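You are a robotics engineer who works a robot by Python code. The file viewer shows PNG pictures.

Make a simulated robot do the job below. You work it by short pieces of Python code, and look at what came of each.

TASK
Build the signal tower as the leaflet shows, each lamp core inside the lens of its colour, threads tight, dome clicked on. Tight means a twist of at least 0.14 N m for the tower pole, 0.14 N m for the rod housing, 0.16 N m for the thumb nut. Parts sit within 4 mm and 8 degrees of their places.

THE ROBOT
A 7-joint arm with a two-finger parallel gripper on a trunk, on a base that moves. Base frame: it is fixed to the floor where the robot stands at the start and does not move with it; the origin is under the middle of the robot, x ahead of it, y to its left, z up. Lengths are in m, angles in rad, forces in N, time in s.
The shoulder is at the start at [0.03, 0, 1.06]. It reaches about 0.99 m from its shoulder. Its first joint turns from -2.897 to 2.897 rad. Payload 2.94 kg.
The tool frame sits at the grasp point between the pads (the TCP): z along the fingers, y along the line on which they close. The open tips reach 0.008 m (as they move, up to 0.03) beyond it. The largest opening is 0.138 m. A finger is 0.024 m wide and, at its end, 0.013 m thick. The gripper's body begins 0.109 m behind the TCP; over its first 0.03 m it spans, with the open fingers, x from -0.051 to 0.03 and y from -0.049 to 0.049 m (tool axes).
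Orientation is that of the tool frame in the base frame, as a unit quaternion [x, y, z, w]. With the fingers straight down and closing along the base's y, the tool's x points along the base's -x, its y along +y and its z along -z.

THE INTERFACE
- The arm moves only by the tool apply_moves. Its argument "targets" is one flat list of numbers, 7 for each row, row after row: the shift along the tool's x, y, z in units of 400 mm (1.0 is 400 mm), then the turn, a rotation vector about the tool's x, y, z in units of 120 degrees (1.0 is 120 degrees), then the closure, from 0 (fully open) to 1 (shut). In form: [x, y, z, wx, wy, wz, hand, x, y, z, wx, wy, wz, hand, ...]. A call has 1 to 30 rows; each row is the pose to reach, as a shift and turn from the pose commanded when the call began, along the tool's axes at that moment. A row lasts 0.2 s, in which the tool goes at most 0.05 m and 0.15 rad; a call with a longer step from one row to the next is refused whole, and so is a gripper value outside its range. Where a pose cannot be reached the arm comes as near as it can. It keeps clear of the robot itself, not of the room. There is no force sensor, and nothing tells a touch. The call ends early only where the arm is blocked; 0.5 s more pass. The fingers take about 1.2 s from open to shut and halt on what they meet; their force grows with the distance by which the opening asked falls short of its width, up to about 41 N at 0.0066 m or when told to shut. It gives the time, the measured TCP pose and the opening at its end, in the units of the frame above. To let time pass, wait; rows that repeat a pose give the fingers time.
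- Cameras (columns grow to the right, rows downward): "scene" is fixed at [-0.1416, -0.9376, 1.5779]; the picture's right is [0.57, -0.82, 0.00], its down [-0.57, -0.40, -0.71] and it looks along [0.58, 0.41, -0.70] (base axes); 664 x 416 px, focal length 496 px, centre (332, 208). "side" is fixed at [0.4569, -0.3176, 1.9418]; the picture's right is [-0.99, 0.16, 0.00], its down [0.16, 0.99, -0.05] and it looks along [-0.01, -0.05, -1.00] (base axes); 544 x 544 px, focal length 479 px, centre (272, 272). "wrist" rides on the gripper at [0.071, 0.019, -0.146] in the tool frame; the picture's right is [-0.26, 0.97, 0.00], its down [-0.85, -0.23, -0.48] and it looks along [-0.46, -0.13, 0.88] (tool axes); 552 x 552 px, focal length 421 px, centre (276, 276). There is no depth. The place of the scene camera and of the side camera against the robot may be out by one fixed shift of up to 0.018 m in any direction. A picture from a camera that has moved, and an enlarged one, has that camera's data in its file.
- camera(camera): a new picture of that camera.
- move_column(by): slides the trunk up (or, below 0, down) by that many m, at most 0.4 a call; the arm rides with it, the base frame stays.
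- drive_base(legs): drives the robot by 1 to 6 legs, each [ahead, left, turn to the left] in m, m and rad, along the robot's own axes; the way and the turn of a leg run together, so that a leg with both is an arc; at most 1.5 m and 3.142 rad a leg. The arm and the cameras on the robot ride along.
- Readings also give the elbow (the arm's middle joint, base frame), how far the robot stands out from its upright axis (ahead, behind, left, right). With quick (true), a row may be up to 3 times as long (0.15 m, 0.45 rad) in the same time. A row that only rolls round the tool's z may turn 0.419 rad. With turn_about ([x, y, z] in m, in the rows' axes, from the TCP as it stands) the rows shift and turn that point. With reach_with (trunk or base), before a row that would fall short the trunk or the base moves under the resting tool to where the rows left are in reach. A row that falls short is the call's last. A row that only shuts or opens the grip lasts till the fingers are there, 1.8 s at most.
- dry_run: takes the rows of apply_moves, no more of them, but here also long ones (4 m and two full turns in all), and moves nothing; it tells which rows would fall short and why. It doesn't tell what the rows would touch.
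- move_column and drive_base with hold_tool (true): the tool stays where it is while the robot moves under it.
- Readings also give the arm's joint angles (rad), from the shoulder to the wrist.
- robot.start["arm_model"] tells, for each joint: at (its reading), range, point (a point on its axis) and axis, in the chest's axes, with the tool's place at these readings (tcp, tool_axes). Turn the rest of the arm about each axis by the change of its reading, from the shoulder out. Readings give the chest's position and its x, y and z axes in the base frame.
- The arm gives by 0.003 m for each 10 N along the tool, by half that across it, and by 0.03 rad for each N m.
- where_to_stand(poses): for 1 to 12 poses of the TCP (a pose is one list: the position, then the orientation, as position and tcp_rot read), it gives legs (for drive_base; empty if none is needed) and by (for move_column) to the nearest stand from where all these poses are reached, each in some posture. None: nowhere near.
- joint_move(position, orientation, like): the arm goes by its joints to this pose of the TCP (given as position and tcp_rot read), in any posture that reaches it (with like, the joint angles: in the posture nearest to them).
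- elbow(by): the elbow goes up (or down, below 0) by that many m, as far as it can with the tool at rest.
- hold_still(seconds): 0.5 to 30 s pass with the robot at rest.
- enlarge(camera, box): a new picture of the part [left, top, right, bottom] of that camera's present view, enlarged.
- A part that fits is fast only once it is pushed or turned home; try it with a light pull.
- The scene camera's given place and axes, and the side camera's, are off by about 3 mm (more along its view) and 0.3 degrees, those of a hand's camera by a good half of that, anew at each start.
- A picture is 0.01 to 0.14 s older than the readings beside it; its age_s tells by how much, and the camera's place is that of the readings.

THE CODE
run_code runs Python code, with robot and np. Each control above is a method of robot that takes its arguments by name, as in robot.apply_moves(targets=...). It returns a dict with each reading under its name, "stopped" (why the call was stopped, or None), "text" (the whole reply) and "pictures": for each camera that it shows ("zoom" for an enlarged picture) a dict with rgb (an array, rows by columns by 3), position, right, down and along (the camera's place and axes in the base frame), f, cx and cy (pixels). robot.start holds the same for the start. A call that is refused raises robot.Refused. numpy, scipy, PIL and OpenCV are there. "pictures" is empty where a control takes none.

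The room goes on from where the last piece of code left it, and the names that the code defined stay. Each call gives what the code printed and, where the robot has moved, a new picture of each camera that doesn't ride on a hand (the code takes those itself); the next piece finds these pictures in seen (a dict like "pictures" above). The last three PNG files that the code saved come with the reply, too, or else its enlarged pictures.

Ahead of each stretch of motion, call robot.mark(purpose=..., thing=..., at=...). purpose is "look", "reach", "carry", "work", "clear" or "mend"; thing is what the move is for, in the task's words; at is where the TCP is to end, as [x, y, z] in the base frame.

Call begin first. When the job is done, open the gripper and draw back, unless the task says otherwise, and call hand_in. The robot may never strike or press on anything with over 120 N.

Request:
begin()

```text
The code runs in /workdir/runs/start0.
time: 0.0
position: [0.1171, -0.3123, 1.0536]
tcp_rot: [0.002, 1.0, 0.0, 0.0]
gripper_width: 0.138
joint angles: [-0.024, -0.36, -1.08, 2.079, -0.332, 1.255, -0.916]
elbow: [-0.0832, -0.0358, 1.4047]
trunk travel left (down, up): [-0.281, 0.173]
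robot x, y, heading: [-0.0022, -0.0003, -0.001]
stands out: [0.283, 0.283, 0.283, 0.405]
chest position: [0.0003, -0.0007, 1.06]
chest axes: [[1.0, 0.0, 0.0], [0.0, 1.0, 0.0], [0.0, 0.0, 1.0]]
at 0 s; pictures: scene, side
```

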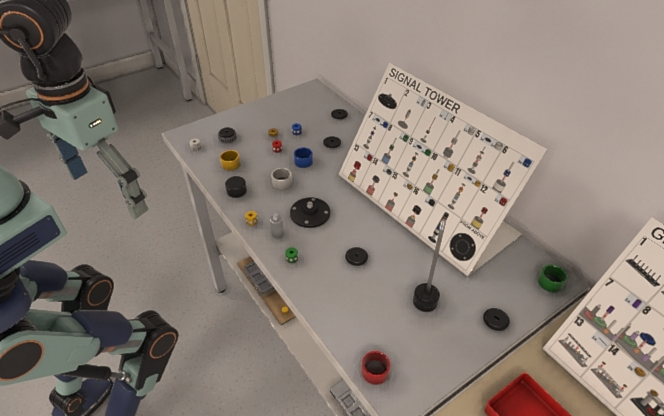

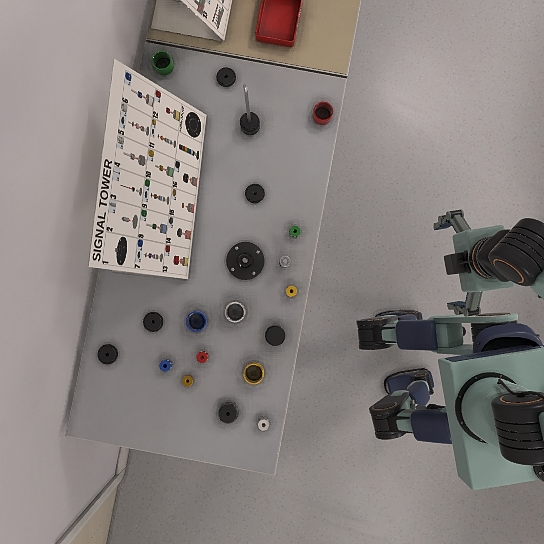

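```python
from PIL import Image
import cv2, json
print(robot.start.keys())
print(robot.start["arm_model"])
print(robot.start["text"])
def save(p,name,scale=1):
    im=Image.fromarray(p['rgb'])
    if scale!=1: im=im.resize((int(im.width*scale),int(im.height*scale)),Image.LANCZOS)
    im.save(name)
r=robot.enlarge(camera="scene",box=[330,55,560,285])
print(r['text'])
p=r['pictures']['zoom']; print(p['rgb'].shape,{k:v for k,v in p.items() if k!='rgb'})
save(p,'a.png')
r=robot.enlarge(camera="side",box=[40,50,280,290])
p=r['pictures']['zoom']
Image.fromarray(np.rot90(p['rgb'],-1)).save('b.png')
```

```text
dict_keys(['stopped', 'text', 'time', 'position', 'tcp_rot', 'gripper_width', 'joint angles', 'elbow', 'trunk travel left (down, up)', 'robot x, y, heading', 'stands out', 'chest position', 'chest axes', 'pictures', 'arm_model'])
{'at': [-0.02513, -0.36006, -1.08018, 2.07956, -0.33249, 1.25559, -0.917], 'range': [[-2.86234, 2.86234], [-1.46608, 2.05949], [-2.56563, 2.56563], [0.03491, 2.56563], [-2.86234, 2.86234], [-2.00713, 2.00713], [-3.00197, 3.00197]], 'point': [[0.03, 0.0, -0.14], [0.03, 0.0, 0.0], [-0.008, -0.001, 0.1011], [-0.081, -0.033, 0.3426], [-0.0193, -0.1324, 0.3385], [0.1178, -0.3124, 0.2645], [0.1178, -0.3123, 0.1945]], 'axis': [[0.0, 0.0, -1.0], [-0.0252, 0.9997, 0.0], [-0.3523, -0.0089, 0.9359], [0.8133, 0.4919, 0.3108], [0.576, -0.7561, -0.3108], [0.7956, 0.6058, 0.0006], [0.0, 0.001, -1.0]], 'slides': [False, False, False, False, False, False, False], 'tcp': [0.1178, -0.3121, -0.0075], 'tool_axes': [[-1.0, 0.003, 0.0], [0.003, 1.0, 0.001], [0.0, 0.001, -1.0]]}
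time: 0.0
position: [0.1171, -0.3123, 1.0536]
tcp_rot: [0.002, 1.0, 0.0, 0.0]
gripper_width: 0.138
joint angles: [-0.024, -0.36, -1.08, 2.079, -0.332, 1.255, -0.916]
elbow: [-0.0832, -0.0358, 1.4047]
trunk travel left (down, up): [-0.281, 0.173]
robot x, y, heading: [-0.0022, -0.0003, -0.001]
stands out: [0.283, 0.283, 0.283, 0.405]
chest position: [0.0003, -0.0007, 1.06]
chest axes: [[1.0, 0.0, 0.0], [0.0, 1.0, 0.0], [0.0, 0.0, 1.0]]
1.81 times; it has an f, cx and cy of its own
(416, 664, 3) {'position': array([-0.1416, -0.9376,  1.5779]), 'right': array([ 0.5725, -0.8199,  0.    ]), 'down': array([-0.5744, -0.4011, -0.7135]), 'along': array([ 0.585 ,  0.4085, -0.7006]), 'f': 897.9, 'cx': 127.6, 'cy': 276.7, 'age_s': 0.017}
at 0 s; pictures: a.png, b.png
```

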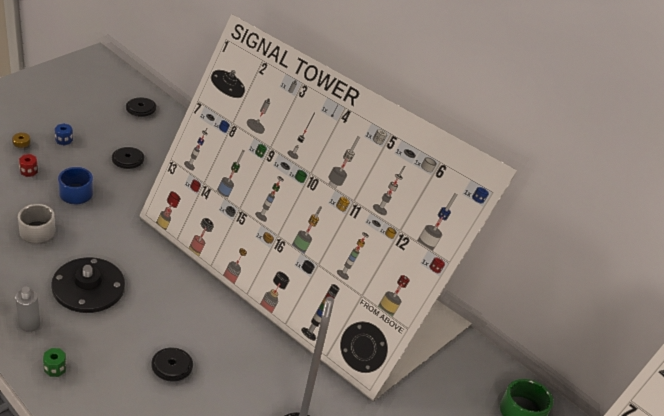

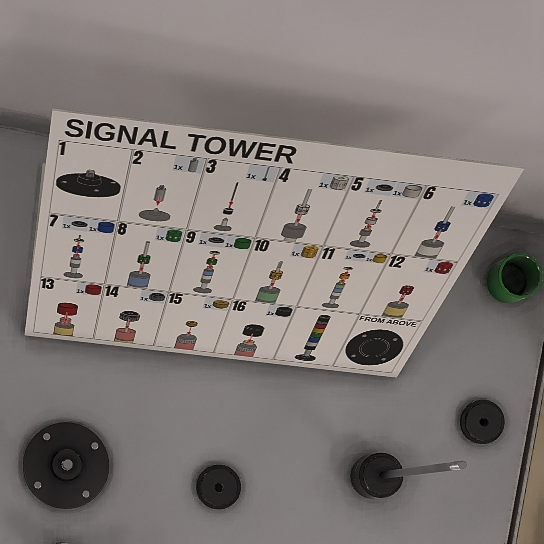

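```python
CAM={'scene':dict(W=664,H=416,f=496.,cx=332.,cy=208.),'side':dict(W=544,H=544,f=479.,cx=272.,cy=272.),'wrist':dict(W=552,H=552,f=421.,cx=276.,cy=276.)}
for c in ['scene','side']:
    p=robot.start['pictures'][c]; print({k:v for k,v in p.items() if k!='rgb'})
    CAM[c].update(f=p['f'],cx=p['cx'],cy=p['cy'])
def zoom(cam,box):
    return robot.enlarge(camera=cam,box=[float(b) for b in box])['pictures']['zoom']
def mosaic(cam,box,S=6):
    C=CAM[cam]; l,t,r_,b=box
    W=int((r_-l)*S);H=int((b-t)*S)
    acc=np.zeros((H,W,3),np.float32);wt=np.zeros((H,W),np.float32)
    tw,th=C['W']/6,C['H']/6
    nx=max(1,int(np.ceil((r_-l)/(tw-6))));ny=max(1,int(np.ceil((b-t)/(th-6))))
    for i in range(nx):
        for j in range(ny):
            cx=l+(i+.5)*(r_-l)/nx;cy=t+(j+.5)*(b-t)/ny
            cx=min(max(cx,tw/2),C['W']-tw/2);cy=min(max(cy,th/2),C['H']-th/2)
            p=zoom(cam,[cx-tw/2,cy-th/2,cx+tw/2,cy+th/2])
            k=p['f']/C['f']
            # mosaic px (continuous) u -> orig l+u/S -> zoom (orig-cx)*k+pcx
            uu,vv=np.meshgrid(np.arange(W)+.5,np.arange(H)+.5)
            mx=((l+uu/S-C['cx'])*k+p['cx']-.5).astype(np.float32);my=((t+vv/S-C['cy'])*k+p['cy']-.5).astype(np.float32)
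            im=cv2.remap(p['rgb'],mx,my,cv2.INTER_CUBIC).astype(np.float32)
            w=np.clip(np.minimum(np.minimum(mx-1,C['W']-2-mx),np.minimum(my-1,C['H']-2-my)),0,20)
            acc+=im*w[...,None];wt+=w
    out=dict(p);out['rgb']=np.clip(acc/np.maximum(wt,1e-6)[...,None],0,255).astype(np.uint8)
    out['f']=C['f']*S;out['cx']=(C['cx']-l)*S;out['cy']=(C['cy']-t)*S
    return out
Ls=mosaic('scene',[330,55,560,285]); Lt=mosaic('side',[80,50,220,290])
def rect(p,pts,box,W=1800,H=1200):
    src=np.array([[(x-box[0])*6,(y-box[1])*6] for x,y in pts],np.float32)
    M=cv2.getPerspectiveTransform(src,np.array([[0,0],[W,0],[W,H],[0,H]],np.float32))
    return cv2.warpPerspective(p['rgb'],M,(W,H),flags=cv2.INTER_CUBIC)
A=rect(Ls,[(389,63),(547,149),(469,276),(338,174)],[330,55])
B=rect(Lt,[(89,267),(114,59),(207,115),(188,279)],[80,50])
Image.fromarray(A).save('a.png');Image.fromarray(B).save('b.png')
```

```text
{'position': array([-0.1416, -0.9376,  1.5779]), 'right': array([ 0.5725, -0.8199,  0.    ]), 'down': array([-0.5744, -0.4011, -0.7135]), 'along': array([ 0.585 ,  0.4085, -0.7006]), 'f': 496.4, 'cx': 332.0, 'cy': 208.0, 'age_s': 0.017}
{'position': array([ 0.4569, -0.3176,  1.9418]), 'right': array([-0.9871,  0.1599,  0.    ]), 'down': array([ 0.1597,  0.986 , -0.047 ]), 'along': array([-0.0075, -0.0464, -0.9989]), 'f': 478.8, 'cx': 272.0, 'cy': 272.0, 'age_s': 0.037}
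at 0 s; pictures: a.png, b.png
```

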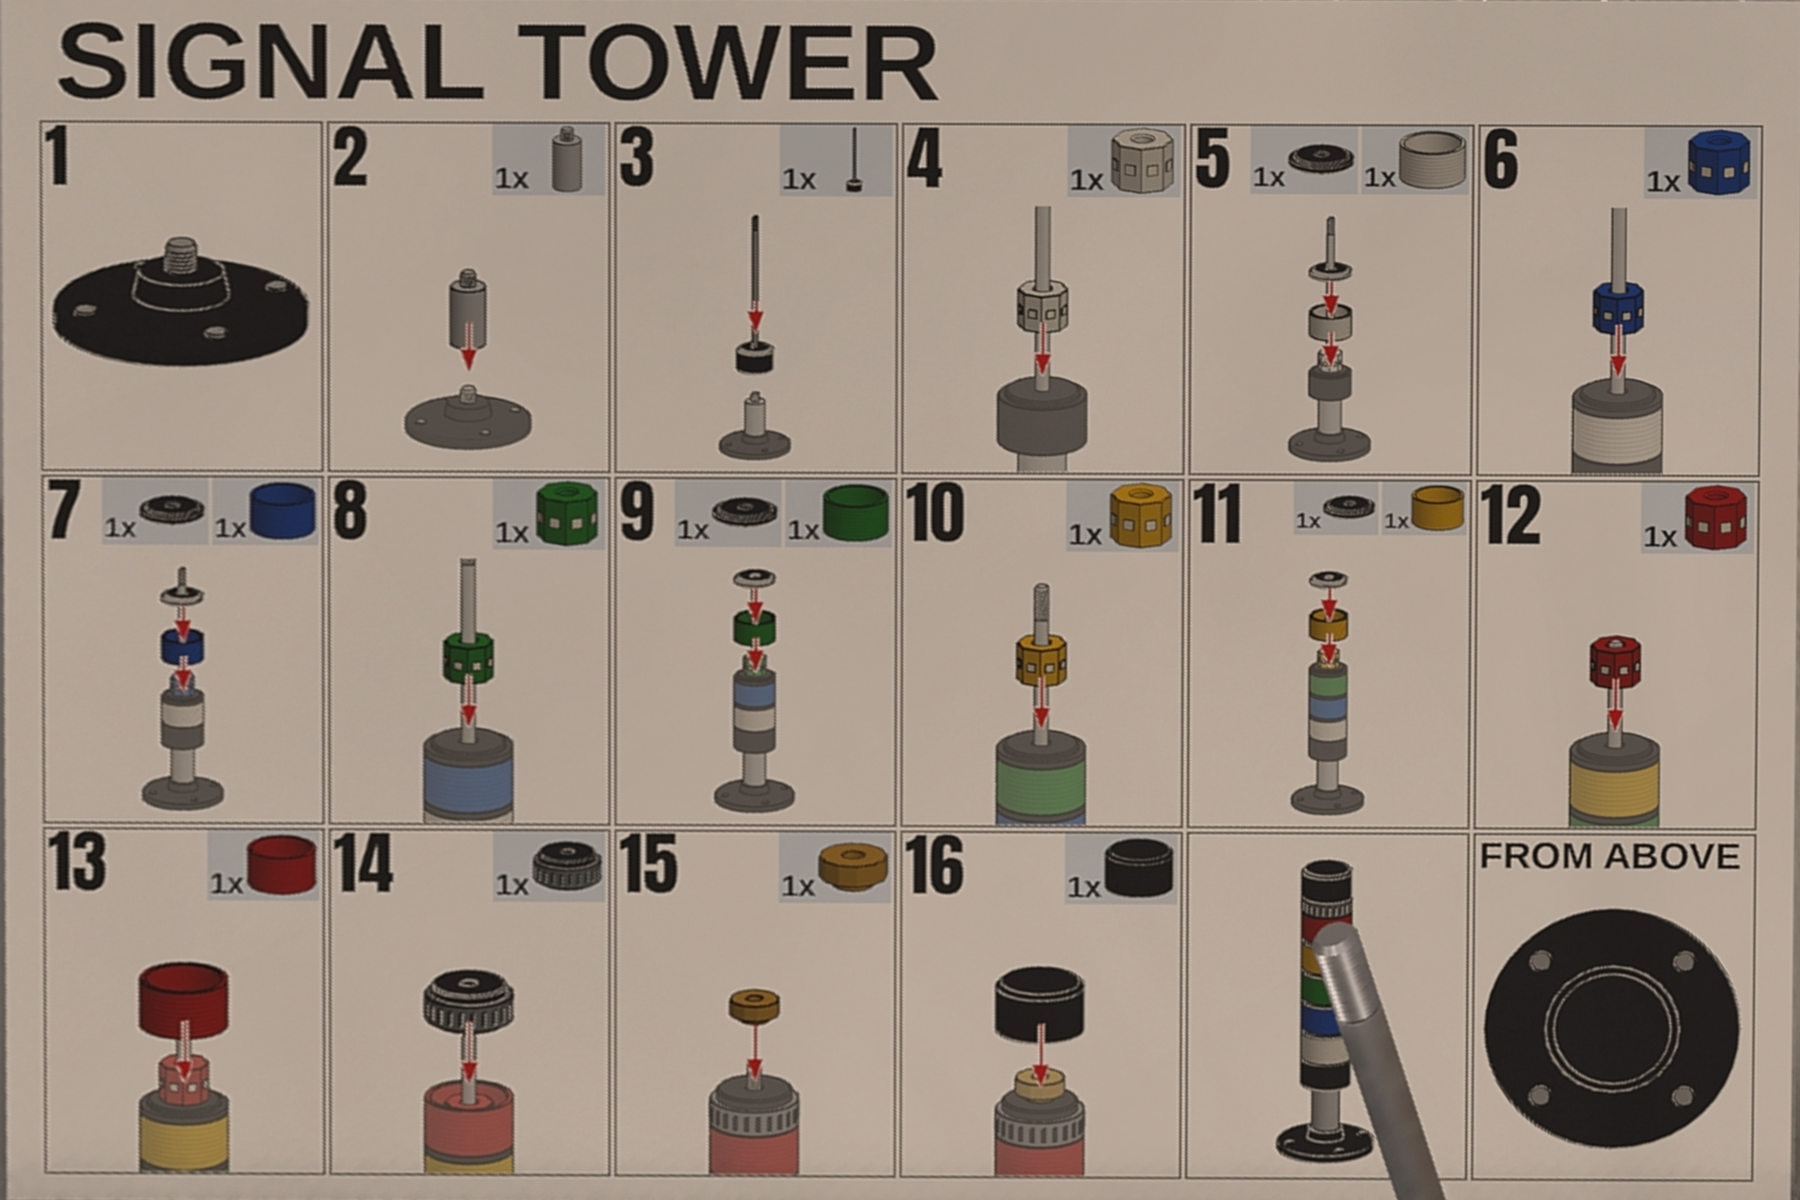

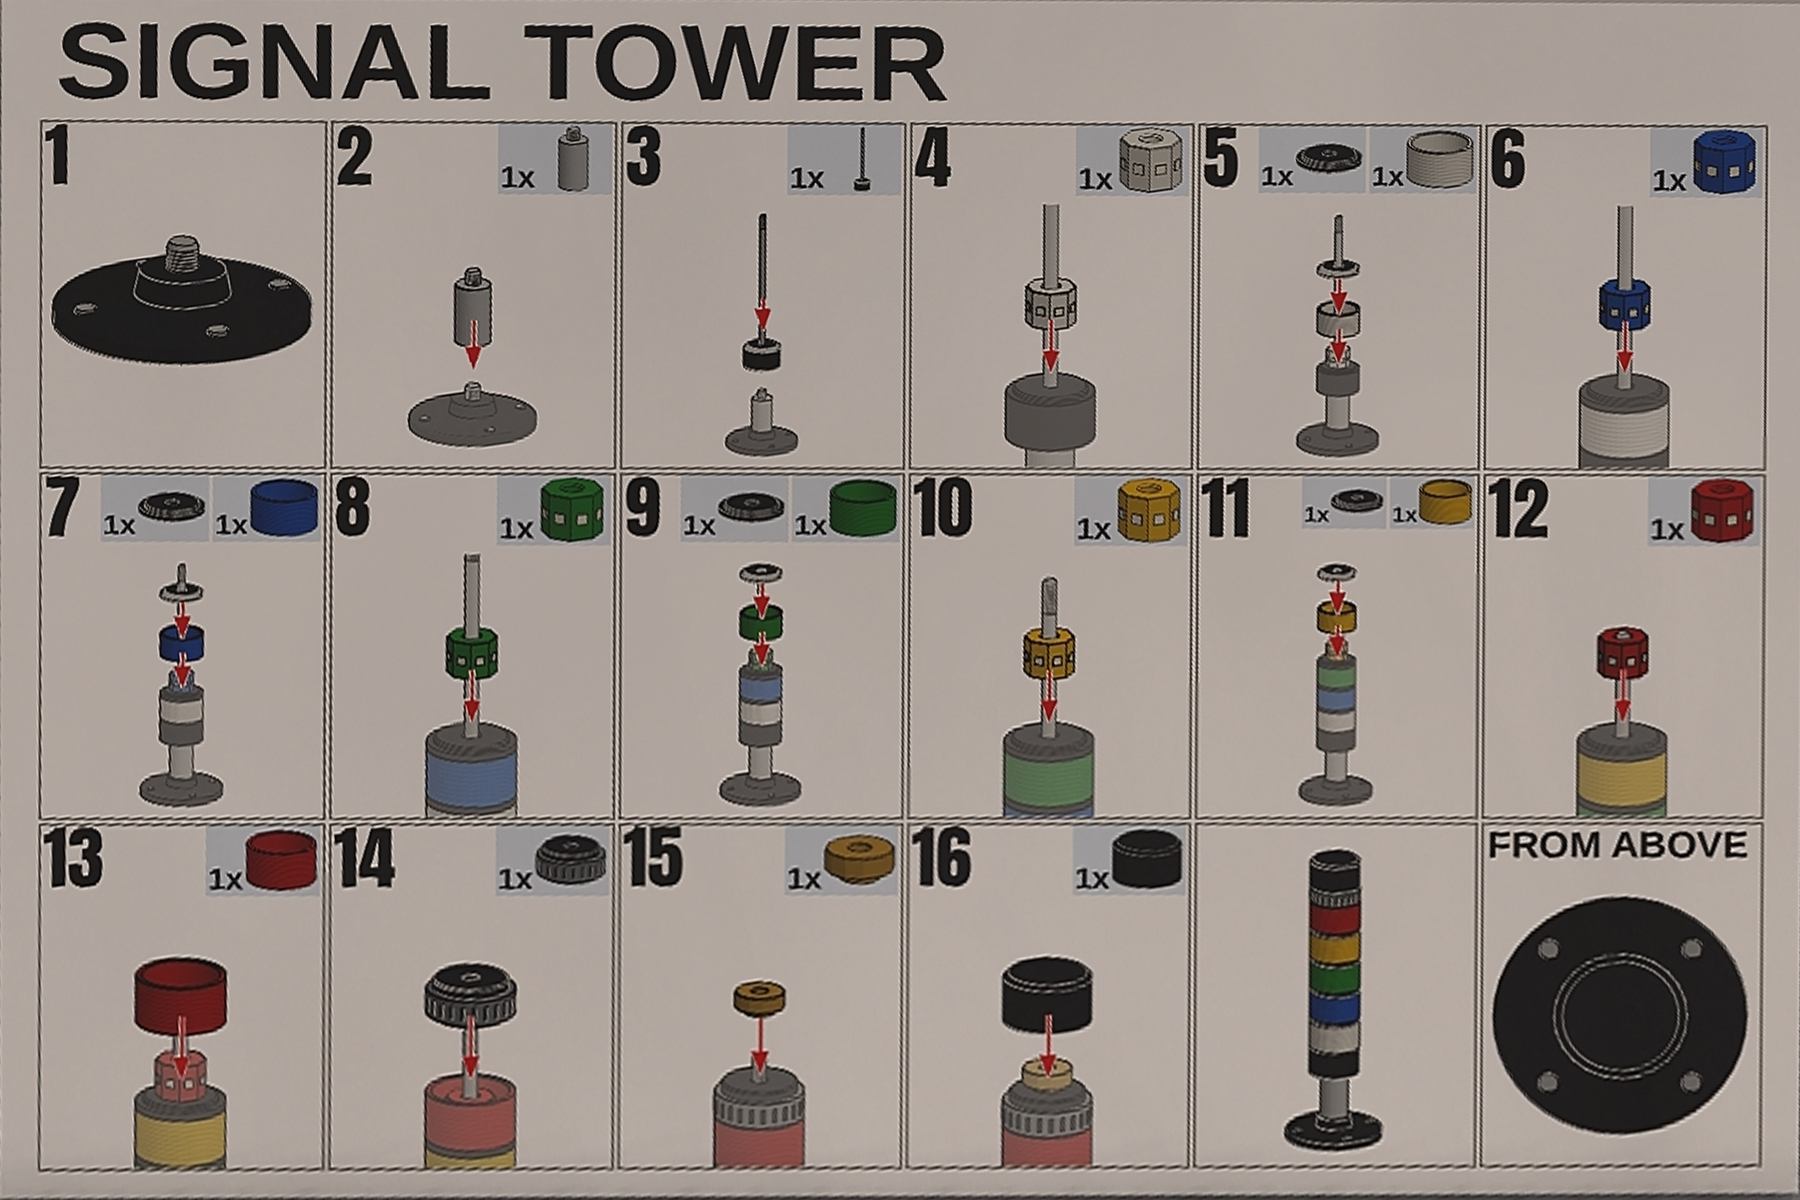

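```python
S1=mosaic('scene',[170,95,390,275]); S2=mosaic('scene',[335,195,580,400])
T1=mosaic('side',[90,215,320,440]); T2=mosaic('side',[140,45,345,215])
save(S1,'a.png');save(S2,'b.png');save(T1,'c.png')
```

```text
at 0 s; pictures: a.png, b.png, c.png
```

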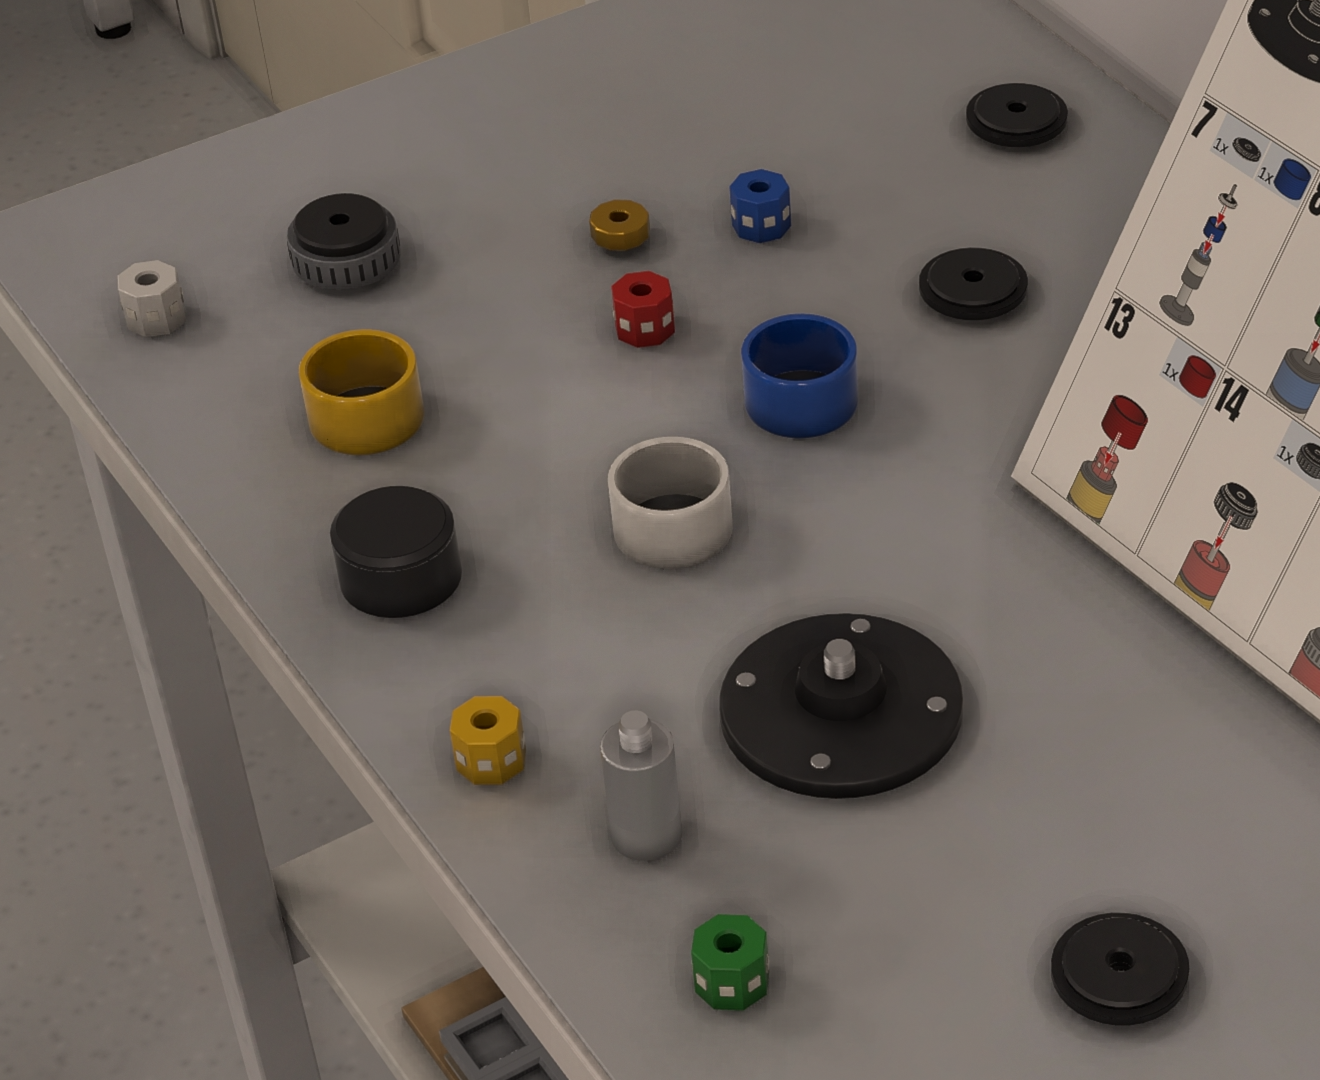

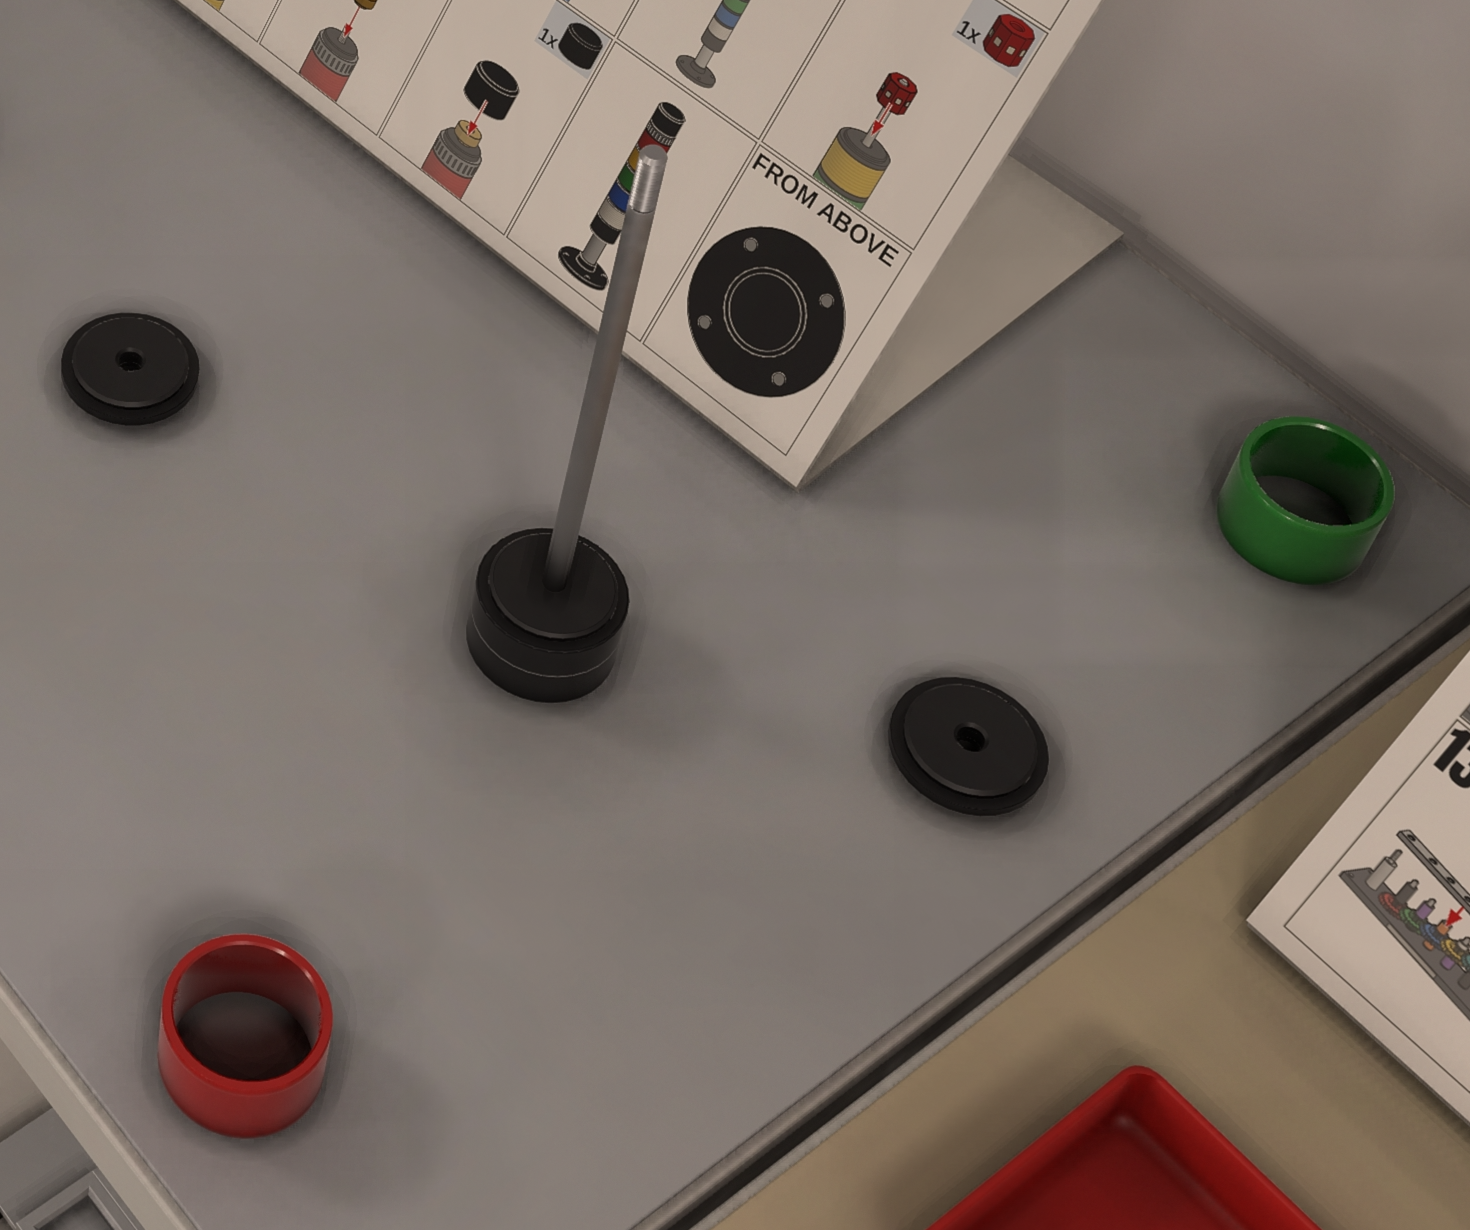

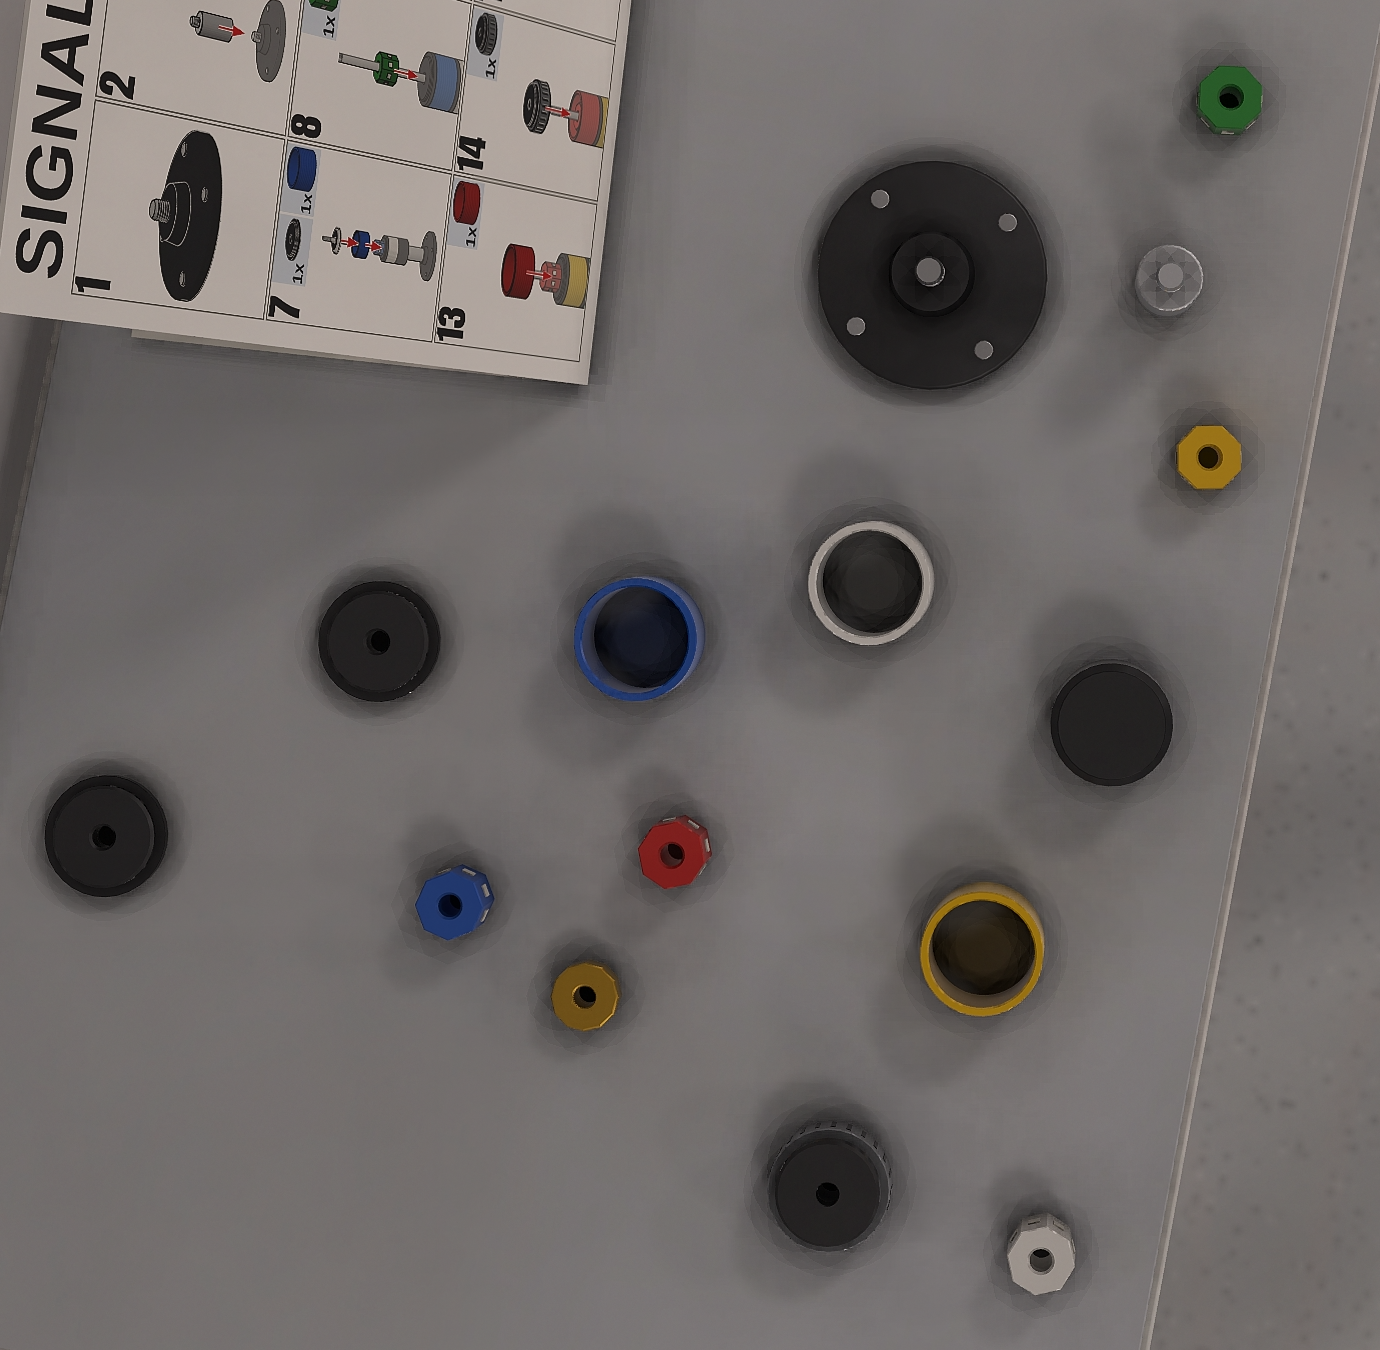

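```python
save(T2,'a.png')
G1=mosaic('scene',[0,60,170,230]);save(G1,'b.png')
w=robot.camera(camera='wrist');print(w['text']);W0=w['pictures']['wrist'];print({k:v for k,v in W0.items() if k!='rgb'});save(W0,'c.png',2)
```

```text
taken
{'position': array([ 0.0458, -0.2939,  1.1999]), 'right': array([0.2656, 0.9641, 0.0014]), 'down': array([ 0.848 , -0.2342,  0.4754]), 'along': array([ 0.4587, -0.1251, -0.8797]), 'f': 420.6, 'cx': 276.0, 'cy': 276.0, 'age_s': 0.038}
at 0 s; pictures: a.png, b.png, c.png
```

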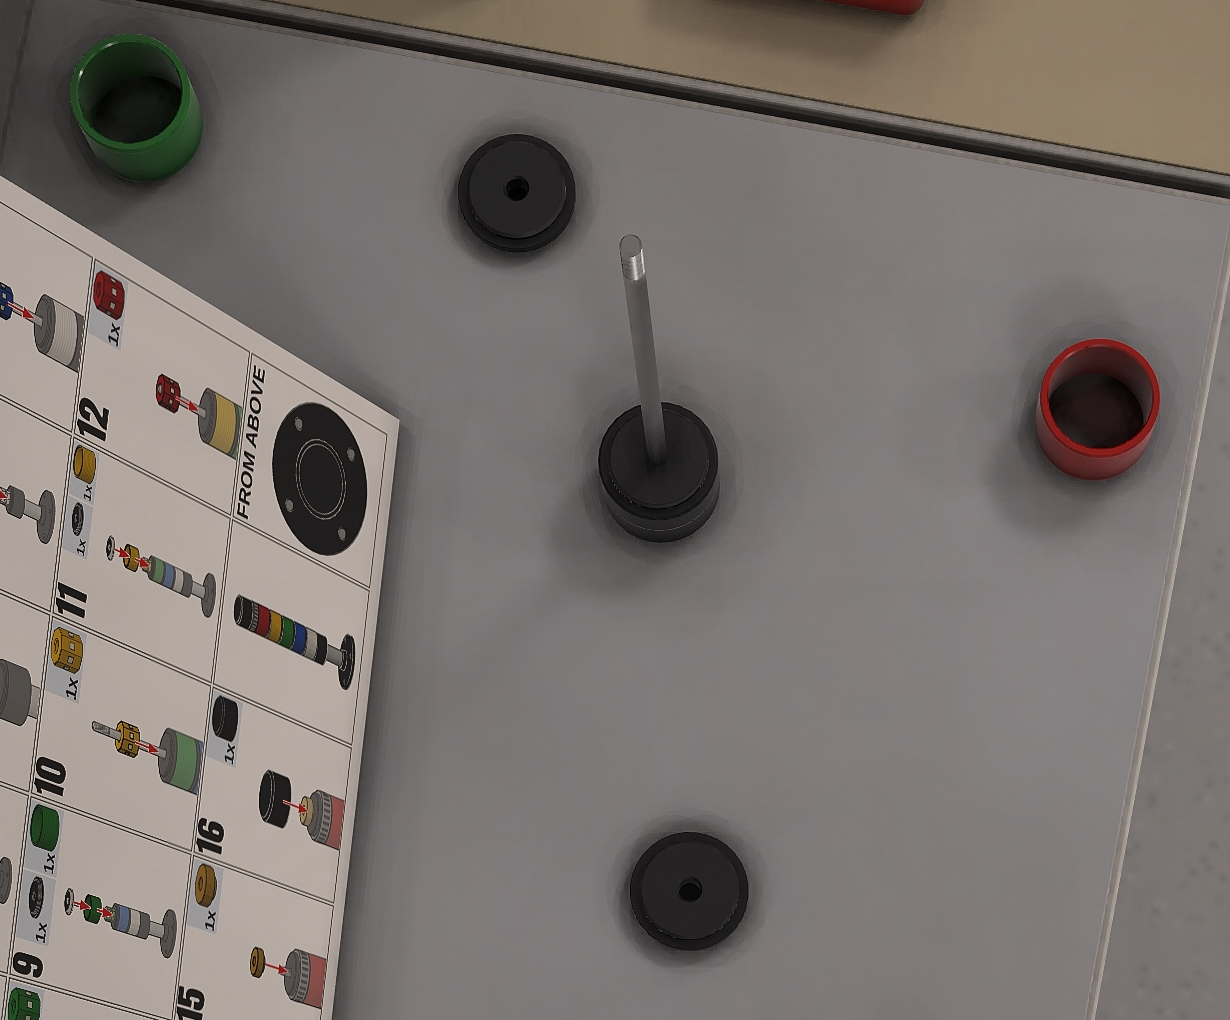

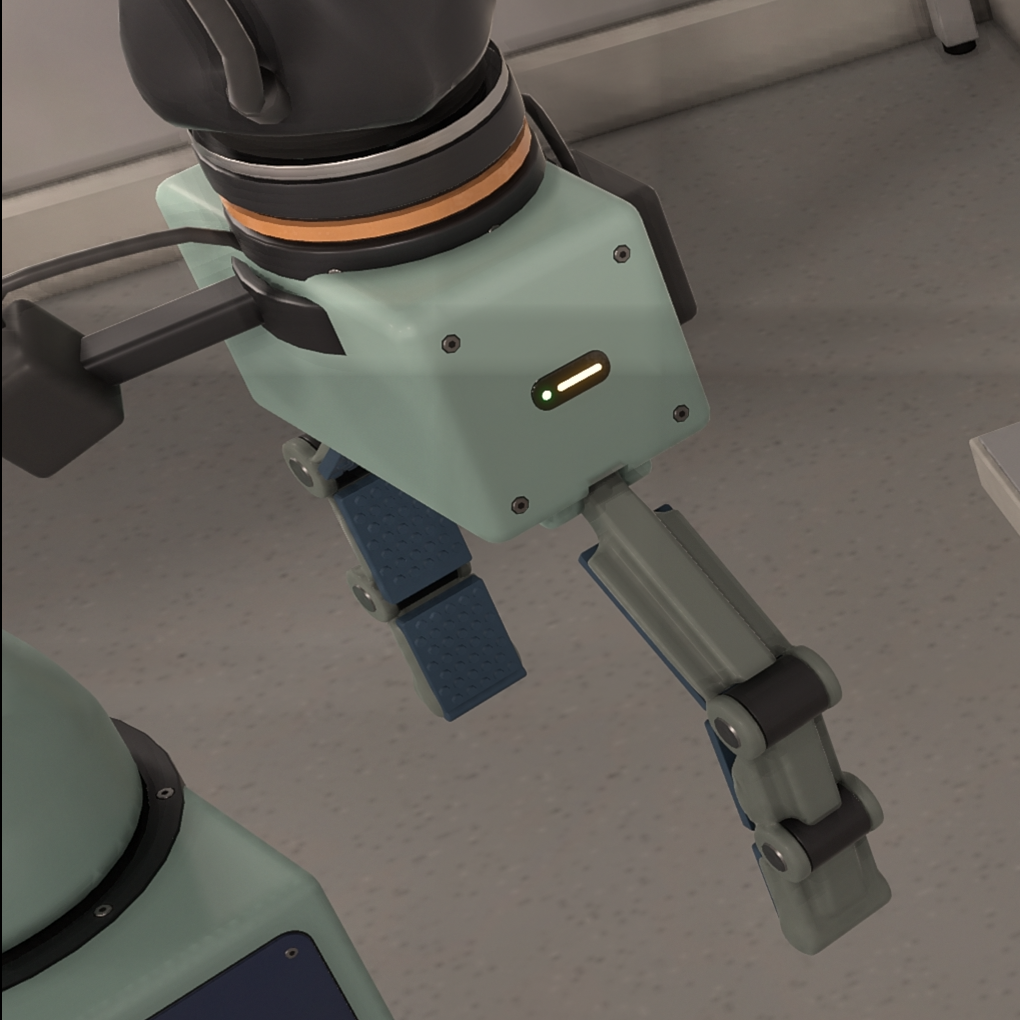

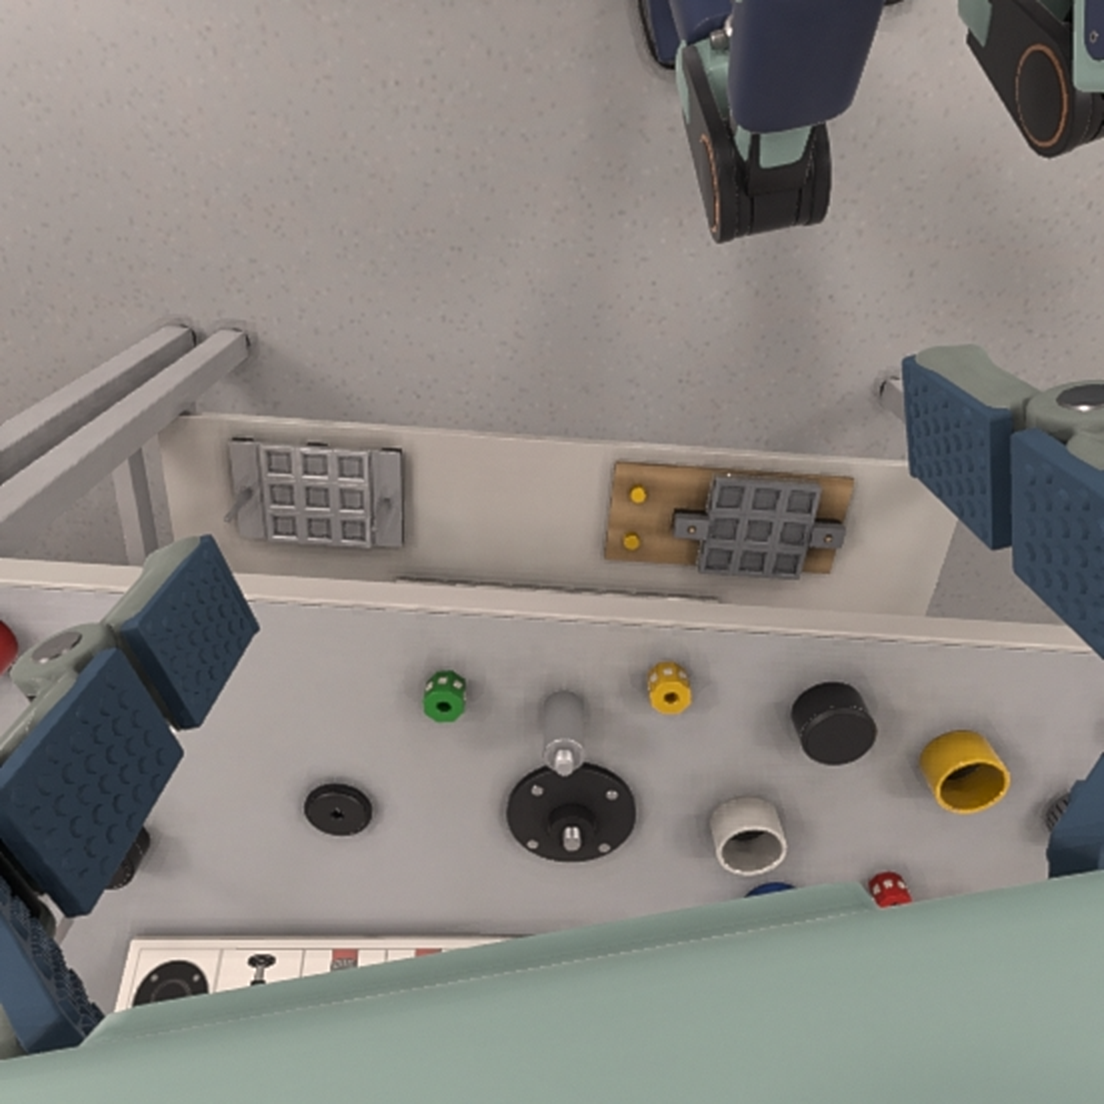

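```python
from scipy.spatial.transform import Rotation as Rot, Slerp
from scipy.optimize import least_squares
np.set_printoptions(precision=4,suppress=True,linewidth=160)
def ray(p,u,v):
    d=p['along']+p['right']*(u-p['cx'])/p['f']+p['down']*(v-p['cy'])/p['f']
    return np.array(p['position'],float),d/np.linalg.norm(d)
def proj(p,X):
    d=np.asarray(X,float)-p['position']
    z=d@p['along']
    return np.stack([p['cx']+p['f']*(d@p['right'])/z,p['cy']+p['f']*(d@p['down'])/z],-1)
def tri(*obs):
    A=np.zeros((3,3));b=np.zeros(3);rs=[]
    for p,u,v in obs:
        o,d=ray(p,u,v);M=np.eye(3)-np.outer(d,d);A+=M;b+=M@o;rs.append((o,M))
    X=np.linalg.solve(A,b)
    return X,np.array([np.linalg.norm(M@(X-o)) for o,M in rs])
def onz(p,u,v,z):
    o,d=ray(p,u,v);return o+d*(z-o[2])/d[2]
F={'wcore':((S1,148,279),(T1,1041,1260)),'cap':((S1,339,219),(T1,827,1194)),'nut':((S1,619,216),(T1,584,996)),
'bcore':((S1,759,187),(T1,450,906)),'rcore':((S1,640,290),(T1,672,854)),'dA':((S1,1016,107),(T1,104,837)),'dB':((S1,972,276),(T1,378,641)),
'ylens':((S1,358,364),(T1,982,954)),'blens':((S1,799,347),(T1,635,639)),'wlens':((S1,668,474),(T1,870,583)),'dome':((S1,392,523),(T1,1112,725)),
'ycore':((S1,484,719),(T1,1210,457)),'pole':((S1,635,721),(T1,1170,276)),'stud':((S1,839,648),(T1,928,270)),'gcore':((S1,728,942),(T1,1230,97)),
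'dC':((S1,1120,960),(T2,690,888)),'s1':((S1,860,625),(T1,856,326)),'s2':((S1,745,679),(T1,984,350)),'s3':((S1,936,704),(T1,880,199)),'s4':((S1,820,761),(T1,1008,222)),
'rodtop':((S2,653,156),(T2,630,245)),'rodbase':((S2,556,581),(T2,656,458)),'dD':((S2,970,737),(T2,517,187)),'glens':((S2,1314,472),(T2,129,91)),'rlens':((S2,246,1012),(T2,1100,398))}
P0={}
for k,o in F.items():
    X,e=tri(*o);P0[k]=X;print(k,X,e)
sc=robot.start['pictures']['scene'];sd=robot.start['pictures']['side']
for a,b in zip([(389,63),(547,149),(469,276),(338,174)],[(89,267),(114,59),(207,115),(188,279)]):
    print('leaflet',tri((sc,*a),(sd,*b)))
for a,b in zip([(163,134),(318,78)],[(275,473),(66,435)]):
    print('table',tri((sc,*a),(sd,*b)))
W0m=mosaic('wrist',[140,310,530,470],4);save(W0m,'a.png')
```

```text
wcore [ 0.5302 -0.0123  0.768 ] [0.0036 0.0036]
cap [ 0.6112 -0.0525  0.7695] [0.0038 0.0038]
nut [ 0.6985 -0.1449  0.7574] [0.0042 0.0042]
bcore [ 0.7456 -0.1909  0.7648] [0.0047 0.0047]
rcore [ 0.6527 -0.1966  0.7652] [0.0038 0.0038]
dA [ 0.8857 -0.2404  0.7511] [0.0052 0.0052]
dB [ 0.762  -0.3013  0.7504] [0.0044 0.0044]
ylens [ 0.5341 -0.1379  0.7738] [0.0038 0.0038]
blens [ 0.6533 -0.2856  0.7723] [0.0042 0.0042]
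wlens [ 0.5554 -0.2924  0.7719] [0.0038 0.0038]
dome [ 0.4674 -0.2197  0.7721] [0.0034 0.0034]
ycore [ 0.41   -0.32    0.7641] [0.0029 0.0029]
pole [ 0.4157 -0.3938  0.8008] [0.0031 0.0031]
stud [ 0.5118 -0.4141  0.7732] [0.0034 0.0034]
gcore [ 0.3774 -0.4652  0.7612] [0.0026 0.0026]
dC [ 0.4604 -0.5789  0.7473] [0.0032 0.0032]
s1 [ 0.5461 -0.3978  0.7499] [0.0036 0.0036]
s2 [ 0.4951 -0.3792  0.7502] [0.0033 0.0033]
s3 [ 0.528  -0.4486  0.7488] [0.0035 0.0035]
s4 [ 0.4767 -0.4303  0.7493] [0.0033 0.0033]
rodtop [ 0.4451 -0.7553  0.9709] [0.0036 0.0036]
rodbase [ 0.4458 -0.755   0.768 ] [0.0034 0.0034]
dD [ 0.4851 -0.8889  0.7441] [0.0031 0.0031]
glens [ 0.639  -0.9466  0.7636] [0.0033 0.0033]
rlens [ 0.2582 -0.751   0.7634] [0.0022 0.0022]
leaflet (array([ 0.8061, -0.4324,  1.0046]), array([0.0053, 0.0053]))
leaflet (array([ 0.6974, -0.8398,  1.0008]), array([0.0047, 0.0047]))
leaflet (array([ 0.5506, -0.8004,  0.7407]), array([0.0053, 0.0053]))
leaflet (array([ 0.6602, -0.3921,  0.747 ]), array([0.0037, 0.0037]))
table (array([0.5224, 0.1125, 0.7456]), array([0.0038, 0.0038]))
table (array([ 1.0185, -0.0629,  0.7447]), array([0.0075, 0.0075]))
at 0 s; pictures: a.png
```

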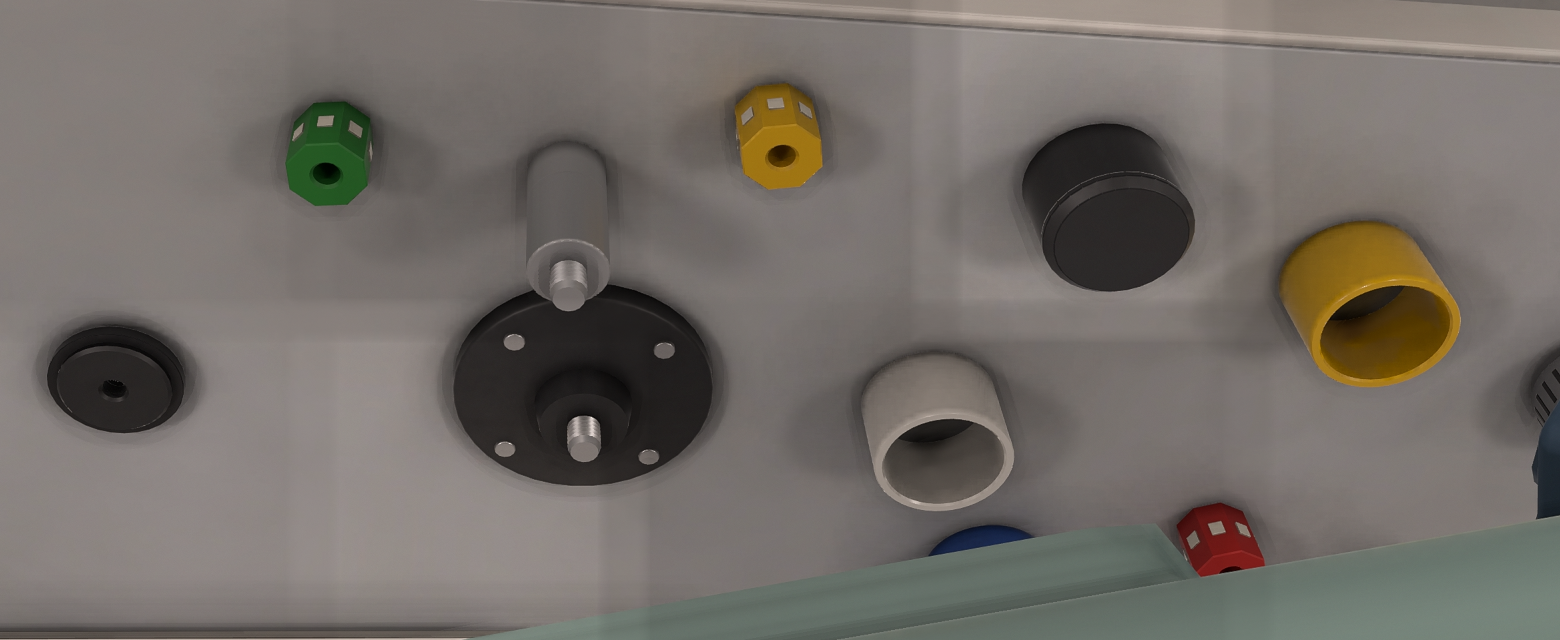

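```python
WF={'gcore':(326,173),'ycore':(781,155),'pole':(568,297),'stud':(584,449),'s1':(648,457),'s2':(664,350),'s3':(504,449),'s4':(514,342),'dC':(113,388),'dome':(1117,240),'ylens':(1386,333),'wlens':(944,461)}
def adj(p,d):
    q=dict(p);R=Rot.from_rotvec(d[3:6]).as_matrix()
    q['position']=p['position']+d[:3]
    for k in['right','down','along']:q[k]=R@p[k]
    return q
names=list(F)
groups=[['wcore','bcore','rcore','ycore','gcore'],['dA','dB','dC','dD'],['ylens','blens','wlens','glens','rlens'],['s1','s2','s3','s4']]
def res(x):
    sh=x[:3];a=x[3:9].copy();b=x[9:15].copy();c=x[15:21];X=dict(zip(names,x[21:].reshape(-1,3)))
    r=[sh/0.009,a[:3]/0.003,a[3:]/0.004,b[:3]/0.003,b[3:]/0.004,c[:3]/0.0015,c[3:]/0.002]
    a[:3]+=sh;b[:3]+=sh
    for k in names:
        (p,u,v),(p2,u2,v2)=F[k]
        r.append((proj(adj(p,a),X[k])-[u,v])/1.0);r.append((proj(adj(p2,b),X[k])-[u2,v2])/1.0)
        if k in WF:r.append((proj(adj(W0m,c),X[k])-WF[k])/1.0)
    for g in groups:
        z=np.array([X[k][2] for k in g]);r.append((z-z.mean())/0.0001)
    r.append((X['rodtop'][:2]-X['rodbase'][:2])/0.0002)
    return np.concatenate(r)
x0=np.r_[np.zeros(21),np.concatenate([P0[k] for k in names])]
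s=least_squares(res,x0,x_scale=0.001)
print(s.cost,len(s.fun));x=s.x;print(x[:21])
cov=np.linalg.inv(s.jac.T@s.jac);sdv=np.sqrt(np.diag(cov))
P1=dict(zip(names,x[21:].reshape(-1,3)))
for i,k in enumerate(names):print(k,P1[k],sdv[21+3*i:24+3*i])
ADJ={'scene':x[3:9]+np.r_[x[:3],0,0,0],'side':x[9:15]+np.r_[x[:3],0,0,0]}
print(robot.start['position'],robot.start['tcp_rot'],robot.start['joint angles'],robot.start['gripper_width'])
```

```text
19.636149747045195 165
[-0.0037  0.0078  0.0015 -0.0014  0.0024 -0.0018 -0.0037  0.0024  0.0074  0.001  -0.0015  0.002  -0.0002  0.0045  0.0005  0.0001 -0.0002 -0.     -0.0021
  0.0003 -0.0011]
wcore [ 0.5201 -0.0009  0.7607] [0.0029 0.0024 0.0028]
cap [ 0.6015 -0.0414  0.7628] [0.0032 0.0023 0.0029]
nut [ 0.689  -0.1344  0.752 ] [0.0036 0.0022 0.003 ]
bcore [ 0.7358 -0.1807  0.7607] [0.0037 0.0021 0.0028]
rcore [ 0.6429 -0.1867  0.7607] [0.0033 0.002  0.0028]
dA [ 0.8759 -0.23    0.7475] [0.0044 0.0021 0.0029]
dB [ 0.7521 -0.2917  0.7475] [0.0038 0.002  0.0029]
ylens [ 0.5242 -0.1273  0.7679] [0.0029 0.0021 0.0028]
blens [ 0.6438 -0.276   0.7679] [0.0033 0.0019 0.0028]
wlens [ 0.5456 -0.2831  0.7679] [0.0029 0.0019 0.0028]
dome [ 0.4571 -0.2112  0.7686] [0.0026 0.0019 0.0028]
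ycore [ 0.3997 -0.3118  0.7607] [0.0024 0.0018 0.0028]
pole [ 0.4055 -0.386   0.7993] [0.0024 0.0018 0.0026]
stud [ 0.5017 -0.4057  0.7711] [0.0027 0.0019 0.0028]
gcore [ 0.3671 -0.4577  0.7607] [0.0023 0.0019 0.0028]
dC [ 0.4506 -0.5709  0.7475] [0.0026 0.0022 0.0029]
s1 [ 0.5361 -0.3894  0.7482] [0.0029 0.0019 0.0028]
s2 [ 0.485  -0.371   0.7482] [0.0027 0.0019 0.0028]
s3 [ 0.5177 -0.4405  0.7482] [0.0028 0.002  0.0028]
s4 [ 0.4667 -0.4222  0.7482] [0.0026 0.0019 0.0028]
rodtop [ 0.4362 -0.7467  0.9728] [0.0026 0.0027 0.0021]
rodbase [ 0.4363 -0.7467  0.7707] [0.0026 0.0027 0.0028]
dD [ 0.4759 -0.8799  0.7475] [0.0028 0.0032 0.0029]
glens [ 0.6291 -0.9362  0.7679] [0.0034 0.0035 0.0028]
rlens [ 0.2486 -0.7437  0.7678] [0.0021 0.0027 0.0028]
[0.1171, -0.3123, 1.0536] [0.002, 1.0, 0.0, 0.0] [-0.024, -0.36, -1.08, 2.079, -0.332, 1.255, -0.916] 0.138
at 0 s; pictures: none, as the robot has not moved
```

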